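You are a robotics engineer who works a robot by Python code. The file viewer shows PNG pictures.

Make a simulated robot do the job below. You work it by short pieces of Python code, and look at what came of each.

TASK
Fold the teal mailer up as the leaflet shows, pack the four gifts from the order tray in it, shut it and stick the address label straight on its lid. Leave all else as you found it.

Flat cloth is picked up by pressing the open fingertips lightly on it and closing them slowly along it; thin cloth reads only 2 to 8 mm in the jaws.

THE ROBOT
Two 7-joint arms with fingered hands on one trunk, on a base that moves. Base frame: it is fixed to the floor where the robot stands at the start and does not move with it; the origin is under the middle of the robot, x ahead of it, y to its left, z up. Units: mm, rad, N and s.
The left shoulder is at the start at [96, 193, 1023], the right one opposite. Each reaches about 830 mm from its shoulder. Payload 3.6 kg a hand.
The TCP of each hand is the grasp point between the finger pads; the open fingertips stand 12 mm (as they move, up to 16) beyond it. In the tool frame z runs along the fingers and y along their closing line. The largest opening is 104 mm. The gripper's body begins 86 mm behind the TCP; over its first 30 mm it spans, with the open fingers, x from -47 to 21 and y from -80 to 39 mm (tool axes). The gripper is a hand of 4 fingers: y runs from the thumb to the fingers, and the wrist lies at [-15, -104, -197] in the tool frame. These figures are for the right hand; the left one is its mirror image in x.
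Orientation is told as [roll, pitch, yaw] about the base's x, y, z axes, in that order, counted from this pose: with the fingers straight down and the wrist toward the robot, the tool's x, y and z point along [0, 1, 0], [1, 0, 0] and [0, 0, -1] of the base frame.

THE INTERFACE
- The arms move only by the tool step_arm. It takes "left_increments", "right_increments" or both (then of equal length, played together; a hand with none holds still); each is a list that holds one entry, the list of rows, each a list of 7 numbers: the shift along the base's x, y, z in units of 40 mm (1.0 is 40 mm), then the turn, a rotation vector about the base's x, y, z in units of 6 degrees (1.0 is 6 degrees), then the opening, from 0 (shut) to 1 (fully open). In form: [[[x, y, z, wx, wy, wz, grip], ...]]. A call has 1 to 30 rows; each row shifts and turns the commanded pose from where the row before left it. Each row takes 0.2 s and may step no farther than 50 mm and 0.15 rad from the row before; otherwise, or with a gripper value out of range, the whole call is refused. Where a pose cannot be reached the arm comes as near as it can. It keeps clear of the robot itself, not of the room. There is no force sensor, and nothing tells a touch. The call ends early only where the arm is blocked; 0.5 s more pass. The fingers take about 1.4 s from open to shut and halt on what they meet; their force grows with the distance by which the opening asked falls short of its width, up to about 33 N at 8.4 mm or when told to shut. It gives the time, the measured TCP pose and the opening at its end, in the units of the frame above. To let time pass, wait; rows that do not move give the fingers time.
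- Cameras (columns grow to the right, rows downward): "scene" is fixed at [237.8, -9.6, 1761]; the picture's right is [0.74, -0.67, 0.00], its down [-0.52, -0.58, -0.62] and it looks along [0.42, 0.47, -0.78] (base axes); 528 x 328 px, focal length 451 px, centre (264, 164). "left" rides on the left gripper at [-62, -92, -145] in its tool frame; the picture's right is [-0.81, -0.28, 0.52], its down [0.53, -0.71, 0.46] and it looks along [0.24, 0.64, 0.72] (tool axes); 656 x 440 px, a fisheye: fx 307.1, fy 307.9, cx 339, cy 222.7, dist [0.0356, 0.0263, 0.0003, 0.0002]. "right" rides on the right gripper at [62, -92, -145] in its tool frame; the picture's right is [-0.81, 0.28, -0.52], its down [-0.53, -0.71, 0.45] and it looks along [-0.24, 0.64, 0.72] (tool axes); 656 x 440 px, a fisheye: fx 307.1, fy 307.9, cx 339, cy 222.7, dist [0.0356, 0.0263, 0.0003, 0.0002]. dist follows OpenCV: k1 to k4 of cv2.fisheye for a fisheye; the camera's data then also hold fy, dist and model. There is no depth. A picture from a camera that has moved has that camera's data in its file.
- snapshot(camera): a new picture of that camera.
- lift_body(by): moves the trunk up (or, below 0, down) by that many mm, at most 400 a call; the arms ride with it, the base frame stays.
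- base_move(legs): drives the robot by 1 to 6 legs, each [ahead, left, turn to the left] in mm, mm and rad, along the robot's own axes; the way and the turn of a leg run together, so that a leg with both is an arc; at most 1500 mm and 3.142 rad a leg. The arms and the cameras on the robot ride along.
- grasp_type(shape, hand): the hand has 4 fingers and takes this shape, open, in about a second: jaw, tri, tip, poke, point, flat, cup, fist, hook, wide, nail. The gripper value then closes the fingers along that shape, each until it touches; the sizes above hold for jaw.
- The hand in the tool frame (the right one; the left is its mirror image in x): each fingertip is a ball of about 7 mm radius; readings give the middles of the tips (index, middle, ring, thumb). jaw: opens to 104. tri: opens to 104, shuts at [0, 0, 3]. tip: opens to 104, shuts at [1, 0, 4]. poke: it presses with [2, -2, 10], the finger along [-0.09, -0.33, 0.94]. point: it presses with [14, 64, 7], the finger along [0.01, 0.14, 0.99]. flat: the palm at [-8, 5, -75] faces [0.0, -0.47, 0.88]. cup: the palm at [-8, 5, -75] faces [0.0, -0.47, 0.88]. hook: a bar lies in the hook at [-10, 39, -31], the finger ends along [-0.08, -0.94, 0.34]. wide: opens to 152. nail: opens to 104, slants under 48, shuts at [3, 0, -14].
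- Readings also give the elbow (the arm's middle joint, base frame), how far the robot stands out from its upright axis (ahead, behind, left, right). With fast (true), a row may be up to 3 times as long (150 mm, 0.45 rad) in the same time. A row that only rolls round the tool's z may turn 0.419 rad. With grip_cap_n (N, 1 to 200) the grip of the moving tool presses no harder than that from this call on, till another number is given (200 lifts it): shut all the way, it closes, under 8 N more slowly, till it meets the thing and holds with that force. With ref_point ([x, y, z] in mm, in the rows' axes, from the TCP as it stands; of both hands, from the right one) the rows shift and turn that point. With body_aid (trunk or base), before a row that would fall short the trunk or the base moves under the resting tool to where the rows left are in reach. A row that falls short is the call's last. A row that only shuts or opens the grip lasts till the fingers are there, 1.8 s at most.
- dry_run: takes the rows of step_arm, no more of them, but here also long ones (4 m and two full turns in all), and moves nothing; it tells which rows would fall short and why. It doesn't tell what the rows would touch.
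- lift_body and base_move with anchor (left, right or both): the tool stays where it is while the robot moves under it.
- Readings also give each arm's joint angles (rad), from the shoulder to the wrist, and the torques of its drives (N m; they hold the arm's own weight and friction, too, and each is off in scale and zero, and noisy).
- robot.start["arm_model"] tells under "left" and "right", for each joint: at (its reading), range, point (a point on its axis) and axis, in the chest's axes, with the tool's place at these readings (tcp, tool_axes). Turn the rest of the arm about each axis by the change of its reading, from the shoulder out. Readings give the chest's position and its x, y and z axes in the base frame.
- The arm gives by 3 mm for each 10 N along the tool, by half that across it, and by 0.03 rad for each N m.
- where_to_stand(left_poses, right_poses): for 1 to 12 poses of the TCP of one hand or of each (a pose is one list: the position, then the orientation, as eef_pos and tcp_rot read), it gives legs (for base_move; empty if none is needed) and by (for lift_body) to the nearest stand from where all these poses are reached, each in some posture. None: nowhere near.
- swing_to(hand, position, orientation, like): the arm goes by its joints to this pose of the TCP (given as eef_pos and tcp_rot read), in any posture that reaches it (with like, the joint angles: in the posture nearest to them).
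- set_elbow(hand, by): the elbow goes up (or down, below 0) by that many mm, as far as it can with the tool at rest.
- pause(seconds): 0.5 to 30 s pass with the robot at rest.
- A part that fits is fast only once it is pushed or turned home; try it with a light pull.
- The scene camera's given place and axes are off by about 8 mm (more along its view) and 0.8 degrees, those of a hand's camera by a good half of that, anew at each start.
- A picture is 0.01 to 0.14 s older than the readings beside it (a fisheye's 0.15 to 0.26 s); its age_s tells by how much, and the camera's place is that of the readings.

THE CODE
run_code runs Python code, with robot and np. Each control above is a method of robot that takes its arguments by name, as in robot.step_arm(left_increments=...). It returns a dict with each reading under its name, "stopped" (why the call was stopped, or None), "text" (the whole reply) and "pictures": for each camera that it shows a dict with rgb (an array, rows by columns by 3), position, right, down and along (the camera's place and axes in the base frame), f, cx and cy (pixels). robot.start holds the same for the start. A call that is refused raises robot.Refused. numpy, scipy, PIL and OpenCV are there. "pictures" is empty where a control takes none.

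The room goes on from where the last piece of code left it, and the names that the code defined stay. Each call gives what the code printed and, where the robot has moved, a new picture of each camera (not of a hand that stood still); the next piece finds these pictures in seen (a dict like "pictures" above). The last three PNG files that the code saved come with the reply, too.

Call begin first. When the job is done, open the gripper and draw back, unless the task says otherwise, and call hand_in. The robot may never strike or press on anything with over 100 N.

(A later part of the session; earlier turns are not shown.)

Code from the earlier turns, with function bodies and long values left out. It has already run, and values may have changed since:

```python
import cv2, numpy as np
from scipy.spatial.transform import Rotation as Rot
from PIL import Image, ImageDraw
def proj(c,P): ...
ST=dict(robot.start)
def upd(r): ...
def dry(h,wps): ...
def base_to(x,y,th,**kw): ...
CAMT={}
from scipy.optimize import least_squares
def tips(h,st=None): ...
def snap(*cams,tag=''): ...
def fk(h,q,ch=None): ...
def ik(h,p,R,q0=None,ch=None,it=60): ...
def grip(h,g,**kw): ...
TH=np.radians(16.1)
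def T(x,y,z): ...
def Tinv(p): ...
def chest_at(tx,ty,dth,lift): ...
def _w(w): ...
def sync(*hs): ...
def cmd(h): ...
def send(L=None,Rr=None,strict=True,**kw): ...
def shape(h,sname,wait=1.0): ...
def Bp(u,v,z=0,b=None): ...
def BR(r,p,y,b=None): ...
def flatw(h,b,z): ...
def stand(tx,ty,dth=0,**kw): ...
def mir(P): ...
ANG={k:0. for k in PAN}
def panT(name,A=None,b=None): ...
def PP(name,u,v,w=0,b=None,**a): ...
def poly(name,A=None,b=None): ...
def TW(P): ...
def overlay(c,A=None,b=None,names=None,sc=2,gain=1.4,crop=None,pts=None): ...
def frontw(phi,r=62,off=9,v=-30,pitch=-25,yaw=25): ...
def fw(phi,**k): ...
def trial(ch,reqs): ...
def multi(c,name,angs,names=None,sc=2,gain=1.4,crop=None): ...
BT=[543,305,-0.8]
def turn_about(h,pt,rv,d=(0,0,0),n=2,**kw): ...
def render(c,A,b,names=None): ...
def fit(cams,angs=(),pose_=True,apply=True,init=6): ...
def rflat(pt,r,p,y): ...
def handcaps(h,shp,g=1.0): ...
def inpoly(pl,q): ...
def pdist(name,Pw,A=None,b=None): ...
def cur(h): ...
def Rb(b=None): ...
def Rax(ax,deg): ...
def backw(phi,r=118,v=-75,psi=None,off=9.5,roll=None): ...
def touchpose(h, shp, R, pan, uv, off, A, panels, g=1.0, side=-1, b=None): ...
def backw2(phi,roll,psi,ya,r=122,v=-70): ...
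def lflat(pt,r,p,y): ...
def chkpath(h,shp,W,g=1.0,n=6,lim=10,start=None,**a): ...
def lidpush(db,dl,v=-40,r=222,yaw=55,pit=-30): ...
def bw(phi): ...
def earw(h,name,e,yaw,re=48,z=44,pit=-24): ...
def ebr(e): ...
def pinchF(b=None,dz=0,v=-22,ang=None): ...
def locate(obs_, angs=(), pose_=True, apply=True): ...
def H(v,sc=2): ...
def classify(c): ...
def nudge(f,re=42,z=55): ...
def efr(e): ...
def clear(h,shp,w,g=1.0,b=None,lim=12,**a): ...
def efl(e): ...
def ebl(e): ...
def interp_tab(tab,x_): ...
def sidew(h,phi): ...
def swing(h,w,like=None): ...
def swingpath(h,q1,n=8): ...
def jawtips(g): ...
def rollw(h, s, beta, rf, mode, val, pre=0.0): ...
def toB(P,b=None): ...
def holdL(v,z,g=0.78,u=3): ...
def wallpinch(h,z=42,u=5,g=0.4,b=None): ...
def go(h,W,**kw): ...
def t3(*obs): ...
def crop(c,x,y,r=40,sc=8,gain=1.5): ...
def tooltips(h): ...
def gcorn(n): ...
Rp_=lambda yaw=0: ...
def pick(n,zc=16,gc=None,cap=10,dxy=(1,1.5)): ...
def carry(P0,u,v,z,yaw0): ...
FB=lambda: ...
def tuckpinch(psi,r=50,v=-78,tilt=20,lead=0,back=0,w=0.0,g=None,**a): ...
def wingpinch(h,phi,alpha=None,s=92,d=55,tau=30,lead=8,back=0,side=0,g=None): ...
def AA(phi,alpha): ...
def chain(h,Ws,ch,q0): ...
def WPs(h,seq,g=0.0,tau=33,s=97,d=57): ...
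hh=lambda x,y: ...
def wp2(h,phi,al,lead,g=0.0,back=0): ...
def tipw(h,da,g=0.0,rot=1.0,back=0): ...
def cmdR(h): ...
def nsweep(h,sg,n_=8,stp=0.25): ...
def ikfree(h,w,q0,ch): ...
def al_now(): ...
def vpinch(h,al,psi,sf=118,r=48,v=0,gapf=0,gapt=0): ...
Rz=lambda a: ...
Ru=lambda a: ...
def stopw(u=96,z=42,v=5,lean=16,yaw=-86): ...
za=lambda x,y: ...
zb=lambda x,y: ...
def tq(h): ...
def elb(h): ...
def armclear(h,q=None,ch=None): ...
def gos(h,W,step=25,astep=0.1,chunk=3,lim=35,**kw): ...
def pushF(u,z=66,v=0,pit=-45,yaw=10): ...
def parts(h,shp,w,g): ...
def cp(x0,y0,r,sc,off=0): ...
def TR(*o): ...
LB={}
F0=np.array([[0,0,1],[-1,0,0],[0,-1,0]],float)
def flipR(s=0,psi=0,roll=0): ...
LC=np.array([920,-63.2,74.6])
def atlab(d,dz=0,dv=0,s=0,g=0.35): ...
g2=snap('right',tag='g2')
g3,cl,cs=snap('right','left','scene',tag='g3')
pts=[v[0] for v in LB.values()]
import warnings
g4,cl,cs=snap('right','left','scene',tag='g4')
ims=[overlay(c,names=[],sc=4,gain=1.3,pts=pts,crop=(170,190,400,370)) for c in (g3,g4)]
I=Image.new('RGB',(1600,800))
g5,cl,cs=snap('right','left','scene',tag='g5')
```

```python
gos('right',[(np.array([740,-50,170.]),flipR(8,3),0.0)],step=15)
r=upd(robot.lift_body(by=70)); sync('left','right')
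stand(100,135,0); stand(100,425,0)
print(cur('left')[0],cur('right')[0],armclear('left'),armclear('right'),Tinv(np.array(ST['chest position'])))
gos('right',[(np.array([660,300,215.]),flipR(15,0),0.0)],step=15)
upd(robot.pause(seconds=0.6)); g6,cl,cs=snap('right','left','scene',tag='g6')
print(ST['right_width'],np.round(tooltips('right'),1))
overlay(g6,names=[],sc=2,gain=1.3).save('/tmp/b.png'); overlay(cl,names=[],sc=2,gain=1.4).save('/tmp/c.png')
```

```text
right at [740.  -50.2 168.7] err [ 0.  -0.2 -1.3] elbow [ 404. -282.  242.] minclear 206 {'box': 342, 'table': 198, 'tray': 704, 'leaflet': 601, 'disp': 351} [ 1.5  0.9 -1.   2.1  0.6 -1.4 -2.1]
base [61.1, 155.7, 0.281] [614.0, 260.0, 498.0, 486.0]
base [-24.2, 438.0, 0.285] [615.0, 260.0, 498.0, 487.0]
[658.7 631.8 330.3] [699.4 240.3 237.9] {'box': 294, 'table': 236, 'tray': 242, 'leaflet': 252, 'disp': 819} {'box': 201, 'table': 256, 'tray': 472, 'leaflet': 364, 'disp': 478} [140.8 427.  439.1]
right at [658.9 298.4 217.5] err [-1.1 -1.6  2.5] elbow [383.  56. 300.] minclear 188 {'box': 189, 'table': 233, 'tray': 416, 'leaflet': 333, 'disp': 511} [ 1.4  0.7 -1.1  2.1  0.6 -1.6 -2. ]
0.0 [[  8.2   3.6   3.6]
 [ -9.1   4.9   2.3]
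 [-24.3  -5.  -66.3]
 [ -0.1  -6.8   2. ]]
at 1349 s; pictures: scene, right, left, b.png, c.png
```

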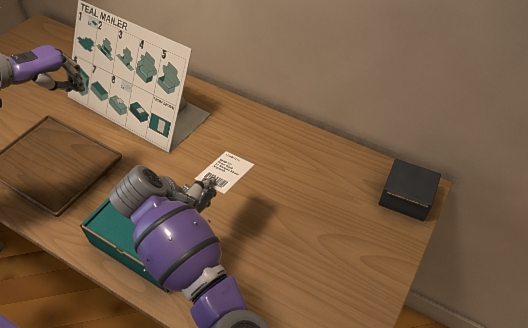

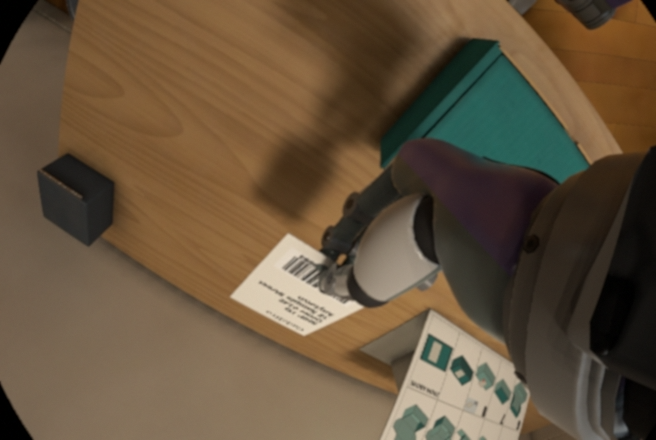

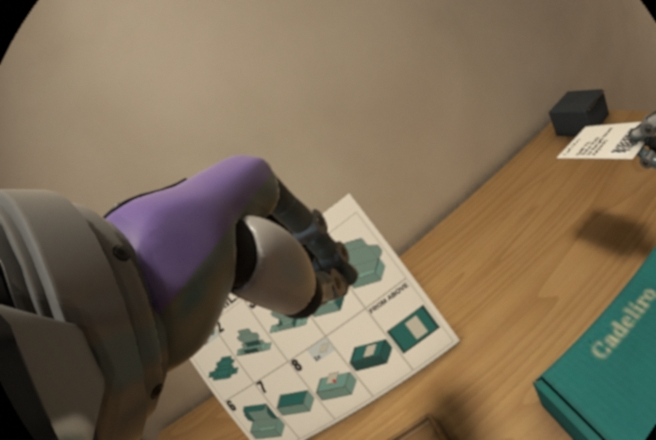

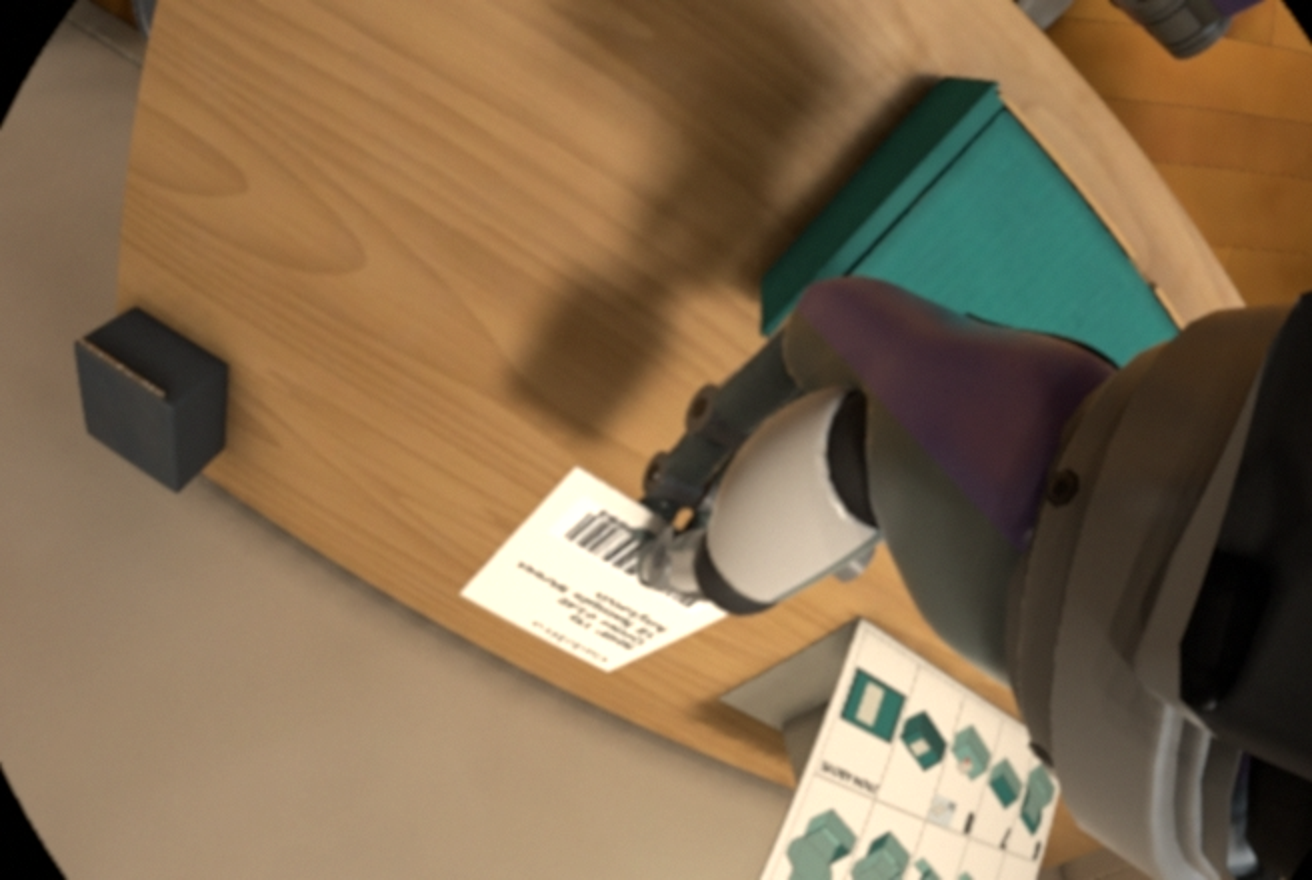

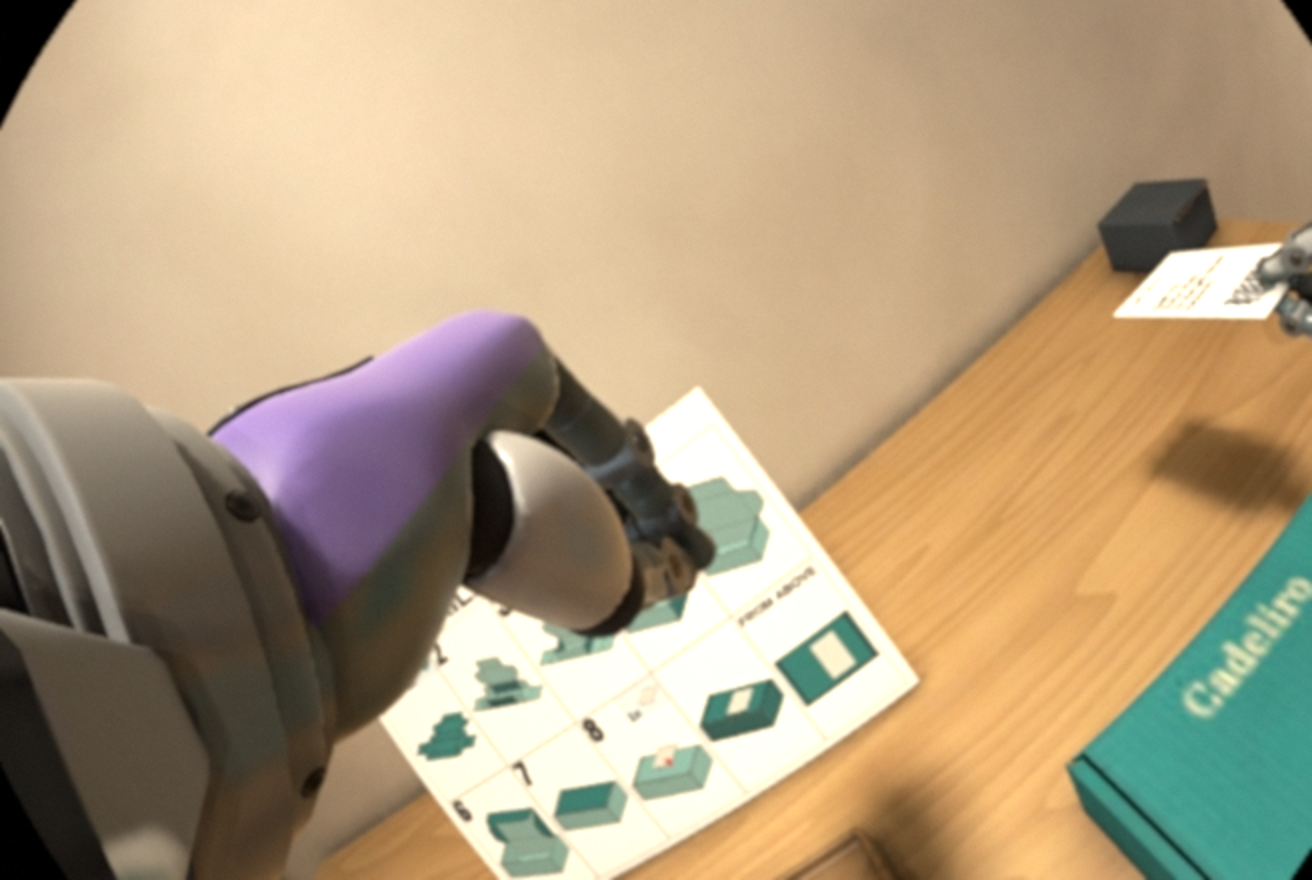

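```python
from scipy.ndimage import map_coordinates, gaussian_filter
def chan(c,kind):
    im=c['rgb'].astype(float)
    return gaussian_filter({'white':im[...,2]+im[...,0]*0.3,'teal':(im[...,1]-im[...,0])/(im.sum(2)+30)*400,'lum':im.mean(2)}[kind],0.5)
def edges(c,ch,A,B,inside,n=16,rng=4,t0=0.06,t1=0.94,thr=6):
    # samples on segment A-B (table frame); returns t, pixel, normal ; value falls going outward
    out=[]; ci=proj(c,TW(inside))
    for t in np.linspace(t0,t1,n):
        P=A+(B-A)*t; u=proj(c,TW(P)); d=proj(c,TW(P+(B-A)*0.01))-u; d/=np.linalg.norm(d); nn=np.array([d[1],-d[0]])
        ui=proj(c,TW(P+(inside-P)*0.05))
        if nn@(ui-u)>0: nn=-nn
        s=np.arange(-rng-1,rng+1.01,0.25); X=u+s[:,None]*nn
        if X[:,0].min()<2 or X[:,1].min()<2 or X[:,0].max()>ch.shape[1]-3 or X[:,1].max()>ch.shape[0]-3: continue
        v=np.mean([map_coordinates(ch,[(X+k*d)[:,1],(X+k*d)[:,0]],order=3,prefilter=False) for k in(-1,0,1)],0); g=-np.gradient(v,0.25)
        i=4+np.argmax(g[4:-4])
        if g[i]<thr or i in(4,len(g)-5): continue
        w_=np.clip(g[i-4:i+5]-g[i]*0.5,0,None); out.append((t,u+nn*(w_@s[i-4:i+5]/w_.sum()),nn))
    return out
LW,LL=76.2,114.3
def labcorn(p,R): return np.array([p+R@[a*LL/2,b*LW/2,0] for a,b in((-1,-1),(1,-1),(1,1),(-1,1))])  # FR,BR,BL,FL
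def fitlab(cams,p,R,rngs=(6,3,2),prior=(0.02,0.02,0.02,0.02,0.02,0.02),skip={},size=False):
    for rng in rngs:
        C=labcorn(p,R); O=[]
        for k,c in enumerate(cams):
            ch=chan(c,'white')
            for i in range(4):
                for t,u,nn in edges(c,ch,C[i],C[(i+1)%4],p,rng=rng):
                    if any(i==si and a<=t<=b for si,a,b in skip.get(k,[])): continue
                    O.append((k,i,t,u,nn))
        def res(z):
            C=labcorn(p+z[:3],R@Rot.from_rotvec(np.radians(z[3:6])).as_matrix())
            return np.r_[[(proj(cams[k],TW(C[i]+(C[(i+1)%4]-C[i])*t))-u)@nn+z[6+k] for k,i,t,u,nn in O],z[:6]*prior,z[6:]*2]
        s=least_squares(res,np.zeros(6+len(cams)),loss='soft_l1',f_scale=0.3); z=s.x; p=p+z[:3]; R=R@Rot.from_rotvec(np.radians(z[3:6])).as_matrix()
    r=s.fun[:len(O)]; print('label',np.round(p,1),'rpy',np.round(Rot.from_matrix(R).as_euler('xyz',degrees=True),2),'n',[sum(o[0]==k for o in O) for k in range(len(cams))],'med',[round(float(np.median(np.abs([x for x,o in zip(r,O) if o[0]==k]or[0]))),2) for k in range(len(cams))],'bias',np.round(z[6:],2))
    return p,R
def drawlab(c,p,R,sc=4,pad=25,gain=1.2,extra=[]):
    C=labcorn(p,R); uv=proj(c,TW(C)); lo=np.maximum(uv.min(0)-pad,0).astype(int); hi=np.minimum(uv.max(0)+pad,c['rgb'].shape[1::-1]).astype(int)
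    I=overlay(c,names=extra,sc=sc,gain=gain); d=ImageDraw.Draw(I,'RGBA'); Q=np.vstack([np.linspace(C[i],C[(i+1)%4],8) for i in range(4)])
    d.line([tuple(a) for a in (proj(c,TW(Q))+0.5)*sc],fill=(255,0,0,200),width=1); return I.crop(tuple(int(a) for a in np.r_[lo,hi]*sc))
def row(ims):
    I=Image.new('RGB',(sum(m.width for m in ims),max(m.height for m in ims))); x_=0
    for m in ims: I.paste(m,(x_,0)); x_+=m.width
    return I
pT,RTt=cur('right')
LR=F0.T@Rot.from_euler('y',-5,degrees=True).as_matrix(); LP=np.array([0.5,-1,3])+LR@[LL/2-10,0,0]
SK={0:[(3,0,0.7),(2,0.55,1)]}
p,R=fitlab([g6],pT+RTt@LP,RTt@LR,skip=SK,prior=(0.1,0.1,0.1,0.1,0.1,0.1))
p,R=fitlab([g6,cl,cs],p,R,skip={0:SK[0],1:[(3,0.2,1),(0,0,0.3)],2:[(3,0.1,0.9)]})
print(RTt.T@(p-pT),Rot.from_matrix(F0@RTt.T@R).as_euler('xyz',degrees=True))
row([drawlab(g6,p,R),drawlab(cl,p,R),drawlab(cs,p,R,sc=6)]).save('/tmp/b.png')
```

```text
label [709.1 295.7 210.5] rpy [-1.7 10.5 -1.8] n [46] med [0.02] bias [-0.]
label [708.9 298.1 208.1] rpy [-2.3 11.9 -1.4] n [13, 43, 50] med [0.39, 0.29, 0.17] bias [ 0.1 -0.1  0.1]
[ 0.2 -4.  50.8] [-2.  -3.2 -1.4]
at 1349 s; pictures: b.png
```

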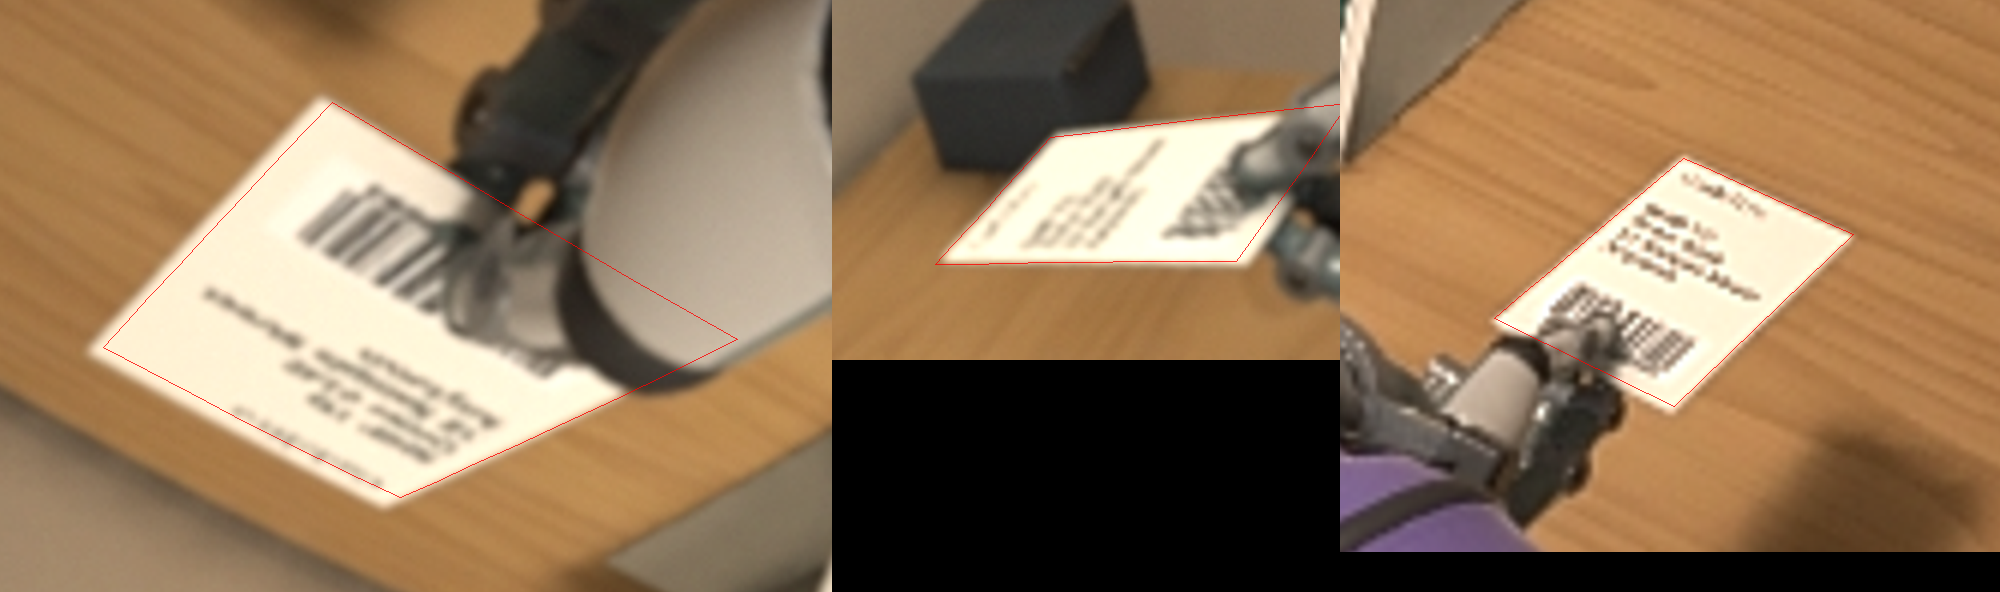

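```python
for LW,LL in ((76.2,114.3),(77,115.5),(78,117),(77,114),(76,116)):
    p,R=fitlab([g6],pT+RTt@LP,RTt@LR,skip=SK,prior=(0.02,)*6)
    lp,lr=RTt.T@(p-pT),RTt.T@R; print(LW,LL,lp,Rot.from_matrix(F0@lr).as_euler('xyz',degrees=True),'pinch pt',lp+lr@[-LL/2+9,0,0])
```

```text
label [709.1 295.7 210.5] rpy [-1.7 10.5 -1.8] n [46] med [0.02] bias [-0.]
76.2 114.3 [ 2.6 -6.4 50.3] [-1.3 -4.5 -1.9] pinch pt [ 1.  -2.6  2.4]
label [710.8 296.3 209. ] rpy [-1.7 10.5 -1.9] n [46] med [0.02] bias [-0.]
77 115.5 [ 2.  -5.4 52.4] [-1.3 -4.5 -1.9] pinch pt [ 0.4 -1.5  3.8]
label [713.  297.1 207.1] rpy [-1.7 10.5 -1.8] n [46] med [0.02] bias [-0.]
78 117 [ 1.3 -4.1 54.9] [-1.3 -4.5 -1.9] pinch pt [-0.4 -0.2  5.6]
label [710.6 296.3 209. ] rpy [-1.8 10.1 -2. ] n [46] med [0.02] bias [-0.]
77 114 [ 2.  -5.4 52.2] [-1.4 -5.  -2. ] pinch pt [ 0.3 -1.2  4.4]
label [708.9 295.6 210.8] rpy [-1.6 11.1 -1.7] n [46] med [0.02] bias [0.]
76 116 [ 2.7 -6.6 50.1] [-1.2 -3.9 -1.7] pinch pt [ 1.3 -3.3  1.2]
at 1349 s; pictures: none, as the robot has not moved
```

```python
LW,LL=77,115.5
p,R=fitlab([g6],pT+RTt@LP,RTt@LR,skip=SK); LP,LR=RTt.T@(p-pT),RTt.T@R
ANG['lid']=93.0; ANG['back']=89.5
U0,V0=0.0,-19.0
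def lidz(u): return 88.0-(77.5-u)*np.tan(np.radians(2.5))
def layL(sig,h=0,du=0,dv=0,dyaw=0):
    R=Rb()@Rot.from_euler('yz',[sig,dyaw],degrees=True).as_matrix(); far=Bp(U0+LL/2+du,V0+dv,lidz(U0+LL/2)+0.3+h); return far-R@[LL/2,0,0],R
def layw(sig,h=0,du=0,dv=0,dyaw=0,g=0.0):
    p,R=layL(sig,h,du,dv,dyaw); Rt=R@LR.T; return (p-Rt@LP,Rt,g)
for sig in (10,12,14,16,18):
    w=layw(sig); print(sig,w[0],clear('right','tri',w,0.0,lim=25),clear('right','tri',w,0.12,lim=25))
def pokeL(u,v,z,yaw=-80,pit=-19):
    R=BR(0,pit,yaw); return (Bp(u,v,z+7)-R@np.array([-2,-2,3.]),R,0.0)
print(dry('right',[_w(layw(15,40)),_w(layw(15,0))])[:200]); print(dry('left',[_w(pokeL(46,30,190)),_w(pokeL(46,-19,90))])[:200])
def handgap(wl,sl,gl,wr,sr,gr):
    Pl,rl,Nl=handcaps('left',sl,gl); Pr,rr,Nr=handcaps('right',sr,gr); A=wl[0]+Pl@wl[1].T; B=wr[0]+Pr@wr[1].T
    d=np.linalg.norm(A[:,None]-B[None],axis=2)-rl[:,None]-rr[None]; i,j=np.unravel_index(d.argmin(),d.shape); return round(d.min()),Nl[i],Nr[j]
for yaw in (-60,-70,-80,-90): print(yaw,handgap(pokeL(46,-19,90,yaw),'poke',0,layw(15),'tri',0),handgap(pokeL(46,-19,150,yaw),'poke',0,layw(15,40),'tri',0))
```

```text
label [710.8 296.3 209. ] rpy [-1.7 10.5 -1.9] n [46] med [0.02] bias [-0.]
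10 [508.9 416.9 105.4] {'front': '-5 index', 'lid': '0 index', 'tuck': '0 index'} {'front': '-8 index', 'lid': '-4 index', 'tuck': '-4 index'}
12 [509.6 416.8 109.2] {'front': '0 index', 'lid': '5 index', 'tuck': '5 index'} {'front': '-5 index', 'lid': '-0 index', 'tuck': '-0 index'}
14 [510.4 416.8 113. ] {'front': '4 index', 'lid': '9 index', 'tuck': '9 index'} {'front': '-1 index', 'lid': '4 index', 'tuck': '4 index'}
16 [511.3 416.8 116.7] {'front': '9 index', 'lid': '14 index', 'tuck': '14 index'} {'front': '4 index', 'lid': '9 index', 'tuck': '9 index'}
18 [512.4 416.8 120.4] {'front': '13 index', 'lid': '18 index', 'tuck': '18 index'} {'front': '9 index', 'lid': '13 index', 'tuck': '13 index'}
every row is in reach
right fingertips at the last pose, as now bent (base frame): [[379.0, 533.0, 891.0], [374.0, 550.0, 891.0], [310.0, 548.0, 923.0], [379.0, 542.0, 902.0]]
every row is in reach
left fingertips at the last pose, as now bent (base frame): [[464.0, 558.0, 879.0], [480.0, 567.0, 879.0], [496.0, 574.0, 881.0], [469.0, 566.0, 881.0]]
-60 (50, np.str_('thumb'), np.str_('thumb')) (58, np.str_('thumb'), np.str_('thumb'))
-70 (57, np.str_('thumb'), np.str_('thumb')) (63, np.str_('thumb'), np.str_('thumb'))
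-80 (62, np.str_('thumb'), np.str_('thumb')) (66, np.str_('thumb'), np.str_('thumb'))
-90 (65, np.str_('thumb'), np.str_('thumb')) (70, np.str_('thumb'), np.str_('thumb'))
at 1349 s; pictures: scene
```

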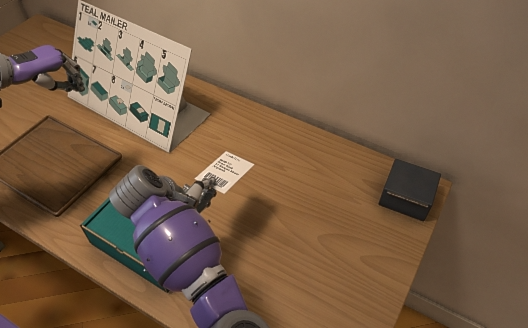

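```python
gos('right',[layw(16,70,10,-30),layw(16,30)],step=15)
shape('left','poke'); grip('left',0.0,grip_cap_n=25)
gos('left',[(Bp(70,150,240),BR(0,-20,-50),0.0),pokeL(50,60,150,-75)],step=20)
upd(robot.pause(seconds=0.6)); g7,cl,cs=snap('right','left','scene',tag='g7')
print(np.round(tooltips('left'),1))
pT,RTt=cur('right'); p,R=fitlab([g7],pT+RTt@LP,RTt@LR,skip=SK); print(RTt.T@(p-pT),Rot.from_matrix(F0@RTt.T@R).as_euler('xyz',degrees=True),layL(16,30)[0])
overlay(g7,names=['lid','pR','pL','front'],sc=2,gain=1.3,pts=labcorn(p,R)).save('/tmp/b.png'); overlay(cl,names=['lid','pR','pL'],sc=2,gain=1.3,pts=labcorn(p,R)).save('/tmp/c.png')
```

```text
right at [509.4 416.4 148.9] err [-1.9 -0.4  2.2] elbow [412. 144. 269.] minclear 145 {'box': 136, 'table': 199, 'tray': 310, 'leaflet': 396, 'disp': 516} [ 1.4  0.4 -1.5  2.3  0.5 -1.9 -1.4]
left at [613.9 494.9 159.8] err [-0.7  2.8 -0.7] elbow [342. 783. 235.] minclear 180 {'box': 151, 'table': 177, 'tray': 156, 'leaflet': 163, 'disp': 676} [ 1.1  0.6 -0.6  1.7  1.5 -1.2 -0.8]
[[ -1.9  -0.5   3.1]
 [  9.1  -3.9 -46.7]
 [ 24.   -6.5 -55.6]
 [ -5.   -3.8 -41.4]]
label [560.2 414.2 135.7] rpy [-0.1 15.9 -2. ] n [0] med [0.0] bias [0.]
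[ 2.  -5.4 52.4] [-1.3 -4.5 -1.9] [562.3 415.  133.4]
at 1362 s; pictures: scene, right, left, b.png, c.png
```

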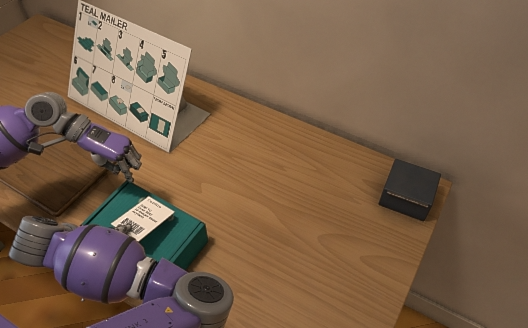

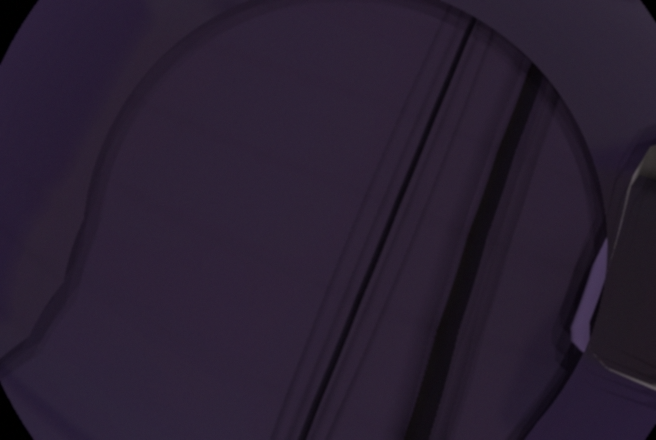

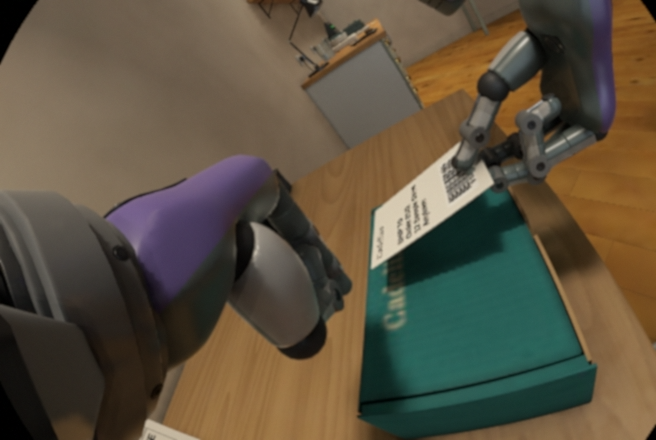

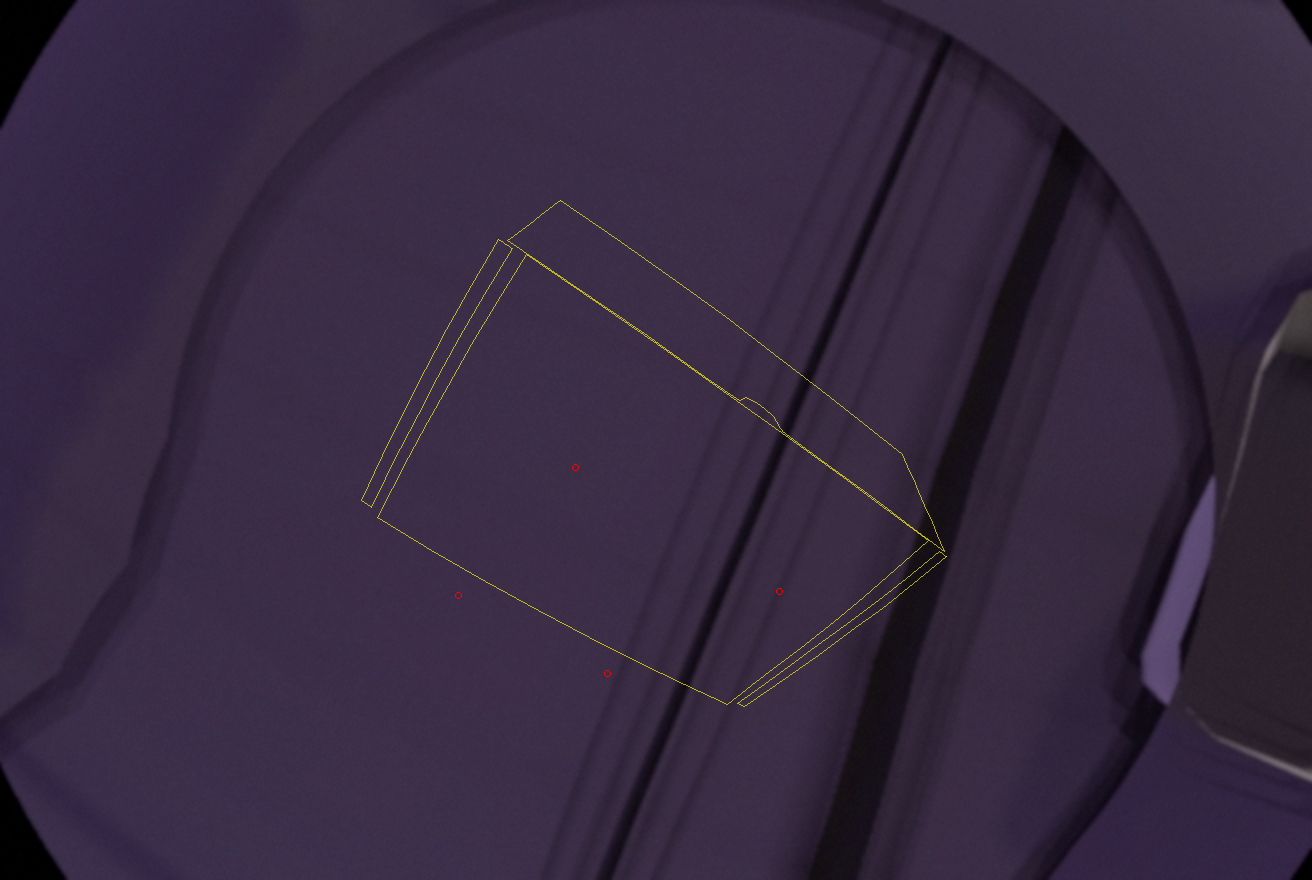

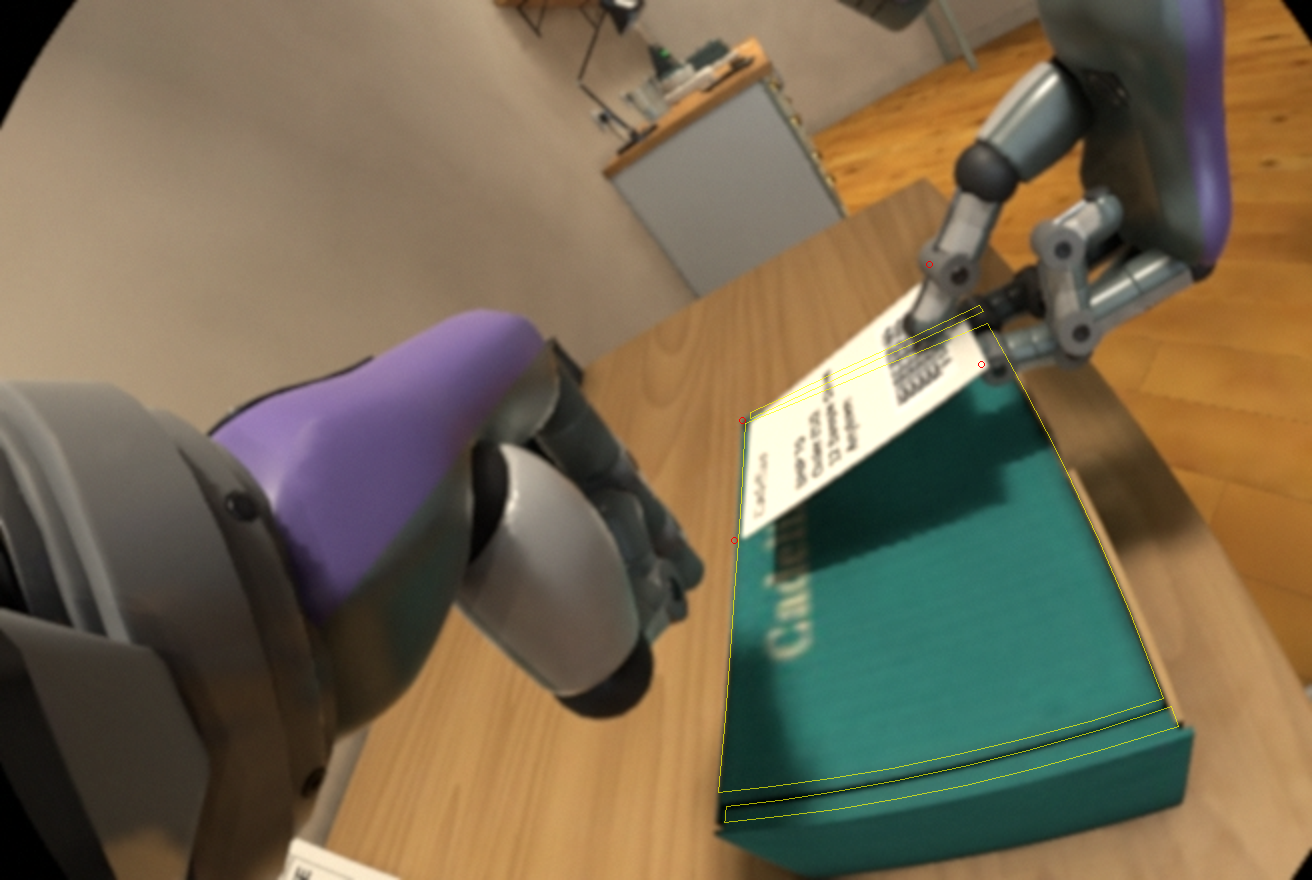

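```python
def camgap(h,q,ch=None):
    p,R,pts,_=fk(h,q,ch); c=p+R@CAMT[h][0]; S=np.linspace(pts[4],pts[5],20); rr=np.interp(np.linspace(0,1,20),[0,0.15,0.4,0.7,1],[40,55,65,55,35]); return round(float((np.linalg.norm(S-c,axis=1)-rr).min()))
print(camgap('right',ST['right_joint angles']),ST['right_joint torques'])
wr=_w(layw(16,0)); wl=_w(pokeL(46,-19,90,-70))
for bx,by,lf in ((100,425,190),(50,425,190),(50,500,190),(20,500,190),(50,560,190),(20,450,250),(50,500,260)):
    ch=chest_at(bx,by,0,lf); o=[]
    for seed in ([1.4,0.4,-1.5,2.3,0.5,-1.9,-1.4],[2.0,0.6,-2.0,2.1,0.6,-1.5,-1.0],[1.0,0.6,-1.0,2.1,0.2,-1.6,-2]):
        q,e,a=ik('right',wr[0],wr[1],seed,ch); o.append((np.round(q,1).tolist(),round(e),camgap('right',q,ch)))
    q,e,a=ik('left',wl[0],wl[1],ST['left_joint angles'],ch); print(bx,by,lf,o,'L',np.round(q,1),round(e))
```

```text
-39 [9.29, 0.32, 5.03, 2.93, -0.29, -0.2, 0.02]
100 425 190 [([1.4, 0.4, -1.6, 2.2, 0.4, -1.8, -1.4], 0, -34), ([1.9, 0.3, -2.0, 2.2, 0.6, -1.5, -1.0], 0, -12), ([0.9, 0.3, -1.2, 2.2, 0.1, -1.9, -1.9], 0, -9)] L [ 1.   0.5 -0.7  1.7  1.3 -1.  -0.7] 0
50 425 190 [([1.4, 0.4, -1.5, 2.1, 0.4, -1.7, -1.5], 0, -20), ([1.9, 0.3, -2.0, 2.1, 0.7, -1.4, -1.1], 0, -4), ([1.0, 0.3, -1.1, 2.1, 0.2, -1.8, -1.9], 0, -1)] L [ 1.1  0.4 -0.7  1.4  1.3 -1.  -0.8] 0
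50 500 190 [([1.4, 0.7, -1.5, 2.2, 0.5, -1.6, -1.6], 0, -11), ([1.9, 0.6, -2.1, 2.2, 0.6, -1.3, -1.2], 0, 2), ([1.0, 0.5, -1.0, 2.2, 0.3, -1.7, -2.0], 0, 4)] L [ 1.2  0.2 -0.8  1.3  1.2 -0.9 -0.7] 0
20 500 190 [([1.4, 0.6, -1.5, 2.1, 0.5, -1.5, -1.6], 0, -4), ([2.0, 0.6, -2.1, 2.1, 0.6, -1.3, -1.2], 0, 7), ([1.0, 0.5, -1.0, 2.1, 0.3, -1.7, -2.0], 0, 9)] L [ 1.2  0.2 -0.8  1.2  1.3 -1.  -0.8] 0
50 560 190 [([1.4, 0.9, -1.5, 2.3, 0.5, -1.4, -1.6], 0, 1), ([2.0, 0.8, -2.2, 2.3, 0.5, -1.2, -1.3], 0, 9), ([0.9, 0.8, -0.9, 2.3, 0.3, -1.6, -2.0], 0, 11)] L [ 1.2  0.1 -0.9  1.2  1.2 -0.9 -0.6] 0
20 450 250 [([1.3, 0.5, -1.6, 1.9, 0.4, -1.4, -1.6], 0, 1), ([1.7, 0.3, -2.1, 1.9, 0.6, -1.2, -1.2], 0, 12), ([0.9, 0.4, -1.1, 1.9, 0.2, -1.5, -2.0], 0, 12)] L [ 1.1  0.2 -0.7  0.9  1.5 -0.9 -1.1] 0
50 500 260 [([1.3, 0.6, -1.7, 2.0, 0.4, -1.4, -1.5], 0, 3), ([1.7, 0.5, -2.2, 2.0, 0.5, -1.2, -1.1], 0, 13), ([0.8, 0.6, -1.1, 2.0, 0.2, -1.5, -1.9], 0, 13)] L [ 1.   0.1 -0.8  1.   1.4 -0.8 -1. ] 0
at 1362 s; pictures: none, as the robot has not moved
```

```python
b_=T(25,525,0); base_to(b_[0],b_[1],TH,anchor='both'); print(cur('right')[0],cur('left')[0],ST['right_joint angles'],camgap('right',ST['right_joint angles']),elb('right'))
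r=upd(robot.set_elbow(hand='right',by=110)); print(cur('right')[0],ST['right_joint angles'],camgap('right',ST['right_joint angles']),elb('right'),armclear('left'))
upd(robot.pause(seconds=0.6)); g7,cl,cs=snap('right','left','scene',tag='g7')
pT,RTt=cur('right'); p,R=fitlab([g7],pT+RTt@LP,RTt@LR,skip=SK); print(RTt.T@(p-pT),Rot.from_matrix(F0@RTt.T@R).as_euler('xyz',degrees=True),layL(16,30)[0],cmdR('right')[0])
overlay(g7,names=['lid','pR','pL','front'],sc=2,gain=1.3,pts=labcorn(p,R)).save('/tmp/b.png')
```

```text
base [-121.0, 512.6, 0.273] [631.0, 260.0, 338.0, 447.0]
[509.3 416.6 148.4] [613.6 494.8 159.7] [1.48, 0.742, -1.436, 2.248, 0.574, -1.543, -1.665] -5 [304. 144. 311.]
[510.  415.7 149. ] [1.995, 0.681, -2.007, 2.248, 0.688, -1.292, -1.321] 4 [343. 158. 416.] {'box': 151, 'table': 191, 'tray': 168, 'leaflet': 163, 'disp': 676}
label [559.8 414.4 135.9] rpy [ 1.6 15.2 -1.1] n [46] med [0.02] bias [-0.]
[ 1.  -4.8 51.3] [-0.1 -5.2 -0.8] [562.3 415.  133.4] [511.3 416.8 146.7]
at 1367 s; pictures: scene, b.png
```

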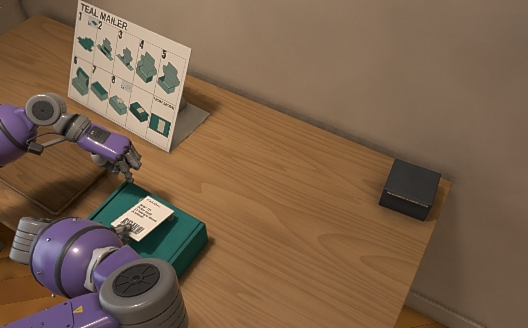

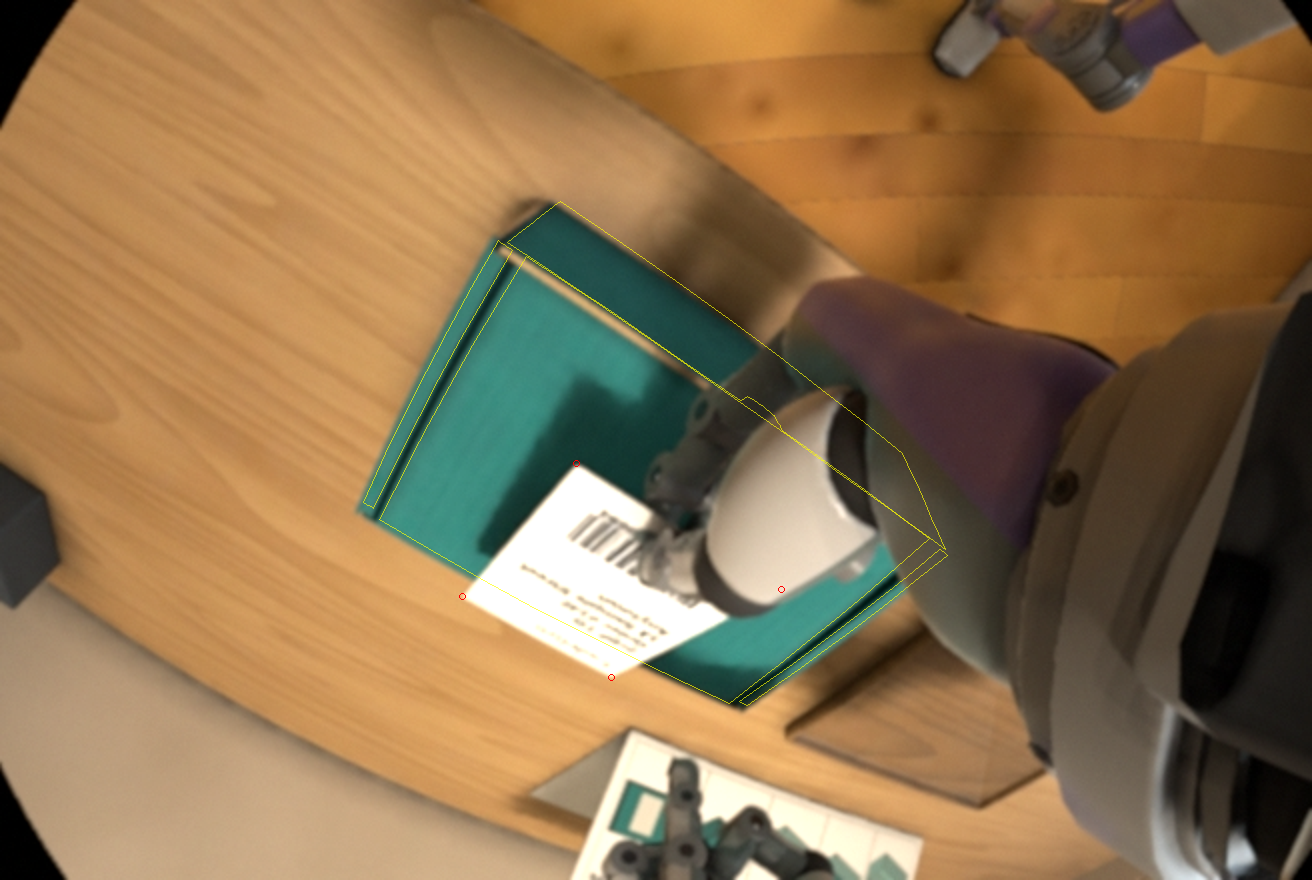

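```python
def fitbox(c,segs,b=None,rngs=(5,3,2),free_z=False):
    b=np.array(list(BT if b is None else b)+[0.0])
    def W_(P,b): return Bp(P[0],P[1],P[2]+b[3],list(b[:3]))
    ch=chan(c,'teal')
    for rng in rngs:
        O=[]
        for i,(A,B,ins) in enumerate(segs):
            for t,u,nn in edges(c,ch,W_(A,b),W_(B,b),W_(ins,b),n=14,rng=rng,thr=8): O.append((i,np.array(A)+(np.array(B)-np.array(A))*t,u,nn))
        res=lambda z:np.r_[[(proj(c,TW(W_(P,b+z)))-u)@nn for i,P,u,nn in O],z[:3]*0.01,(b[3]+z[3])*(0.05 if free_z else 10)]
        s=least_squares(res,np.zeros(4),loss='soft_l1',f_scale=0.3); b=b+s.x
    print('box',[round(float(x),2) for x in b],[(sum(o[0]==i for o in O),round(float(np.median([x for x,o in zip(s.fun,O) if o[0]==i]or[0])),2)) for i in range(len(segs))]); return b
cen=(0,0,87)
segsR=[((-74,-119.5,86.5),(74,-119.5,86.5),cen),((77,-105,88),(77,-55,88),cen),((77,45,88),(77,105,88),cen),((-20,119.5,86.5),(74,119.5,86.5),cen),((-77,-112,0.5),(-77,-5,0.5),(-77,-50,50))]
b1=fitbox(g7,segsR[:4]); b2=fitbox(g7,segsR,free_z=True)
segsL=[((77,20,88),(77,105,88),cen),((-40,119.5,0.5),(70,119.5,0.5),(0,119.5,50))]
bs=fitbox(cs,[((77,-110,88),(77,30,88),cen),((-40,119.5,86.5),(74,119.5,86.5),cen),((30,-119.5,0.5),(74,-119.5,0.5),(50,-119.5,50))],rngs=(3,2))
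def ortho_box(c,b,z=86,s=4,gain=1.2):
    us=np.arange(95,-95,-1/s); vs=np.arange(135,-135,-1/s); U,V=np.meshgrid(us,vs,indexing='ij'); Z=lidz(U) if z is None else np.full_like(U,z)
    P=np.stack([U,V,Z],-1)@Rb(list(b[:3])).T+[b[0],b[1],0]; uv=proj(c,TW(P.reshape(-1,3))).reshape(U.shape+(2,)).astype(np.float32)
    I=Image.fromarray(np.clip(cv2.remap(c['rgb'],uv[...,0],uv[...,1],cv2.INTER_CUBIC)*gain,0,255).astype(np.uint8)); d=ImageDraw.Draw(I,'RGBA')
    X=lambda v:(135-v)*s; Y=lambda u:(95-u)*s
    d.rectangle([X(119.5),Y(77),X(-119.5),Y(-77)],outline=(255,255,0,130)); d.rectangle([X(V0+LW/2),Y(U0+LL/2),X(V0-LW/2),Y(U0-LL/2)],outline=(255,0,0,160))
    for v in(107,-107): d.line([X(v),Y(77),X(v),Y(-77)],fill=(255,255,0,90))
    return I
ortho_box(g7,b1,86.5).save('/tmp/b.png')
```

```text
box [560.0, 434.19, -0.82, -0.01] [(14, -0.03), (14, -0.12), (14, 0.15), (10, 0.16)]
box [565.1, 433.54, -0.7, -4.43] [(14, -0.2), (14, 0.11), (14, 0.13), (6, -0.34), (14, 0.25)]
box [558.7, 435.66, -0.81, -0.0] [(14, 0.15), (14, 0.69), (14, 0.29)]
at 1367 s; pictures: b.png
```

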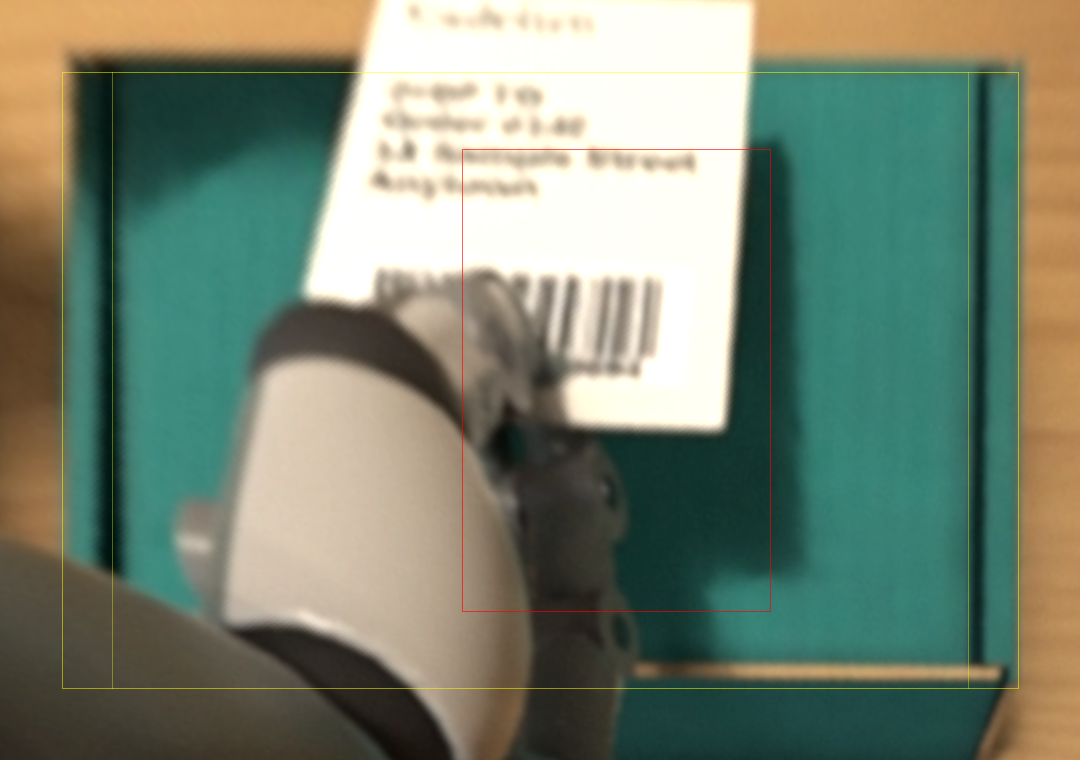

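```python
BT[:]=[562.0,432.8,-0.82]; LP,LR=RTt.T@(p-pT),RTt.T@R
go('right',[layw(16,8)],step=5); upd(robot.pause(seconds=0.8))
def meas(tag=''):
    global g8,cl,cs,pl_,Rl_,LP,LR
    g8,cl,cs=snap('right','left','scene',tag=tag)
    pT,RTt=cur('right'); pl_,Rl_=fitlab([g8],pT+RTt@LP,RTt@LR,skip=SK); LP,LR=RTt.T@(pl_-pT),RTt.T@Rl_
    print('in tool',LP,Rot.from_matrix(F0@LR).as_euler('xyz',degrees=True))
    b=fitbox(g8,segsR[:4],[BT[0]-2,BT[1]+1.4,BT[2]])
    C=(labcorn(pl_,Rl_)-[BT[0],BT[1],0])@Rb(); print('corners FR,BR,BL,FL',C.round(1).tolist(),'yaw rel',round(Rot.from_matrix(Rl_).as_euler('xyz',degrees=True)[2]-b[2],2))
meas('h8')
ortho_box(g8,list(BT),86.5).save('/tmp/b.png'); overlay(cl,names=[],sc=3,gain=1.3,crop=(330,60,656,440)).save('/tmp/c.png')
```

```text
right at [512.7 415.  126.2] err [-1.7  0.2  0.7] aerr 0.7 w 0.3
label [562.4 414.3 113.5] rpy [-0.3 15.9 -1.6] n [46] med [0.02] bias [-0.]
in tool [ 0.1 -6.1 51.1] [-0.3 -5.3 -0.7]
box [558.15, 436.14, -0.43, -0.03] [(14, 0.22), (14, -0.17), (14, 0.19), (8, 0.91)]
corners FR,BR,BL,FL [[-55.4, -56.2, 129.5], [55.7, -57.7, 97.9], [56.7, 19.3, 97.5], [-54.4, 20.8, 129.1]] yaw rel -1.17
at 1370 s; pictures: scene, right, b.png, c.png
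```

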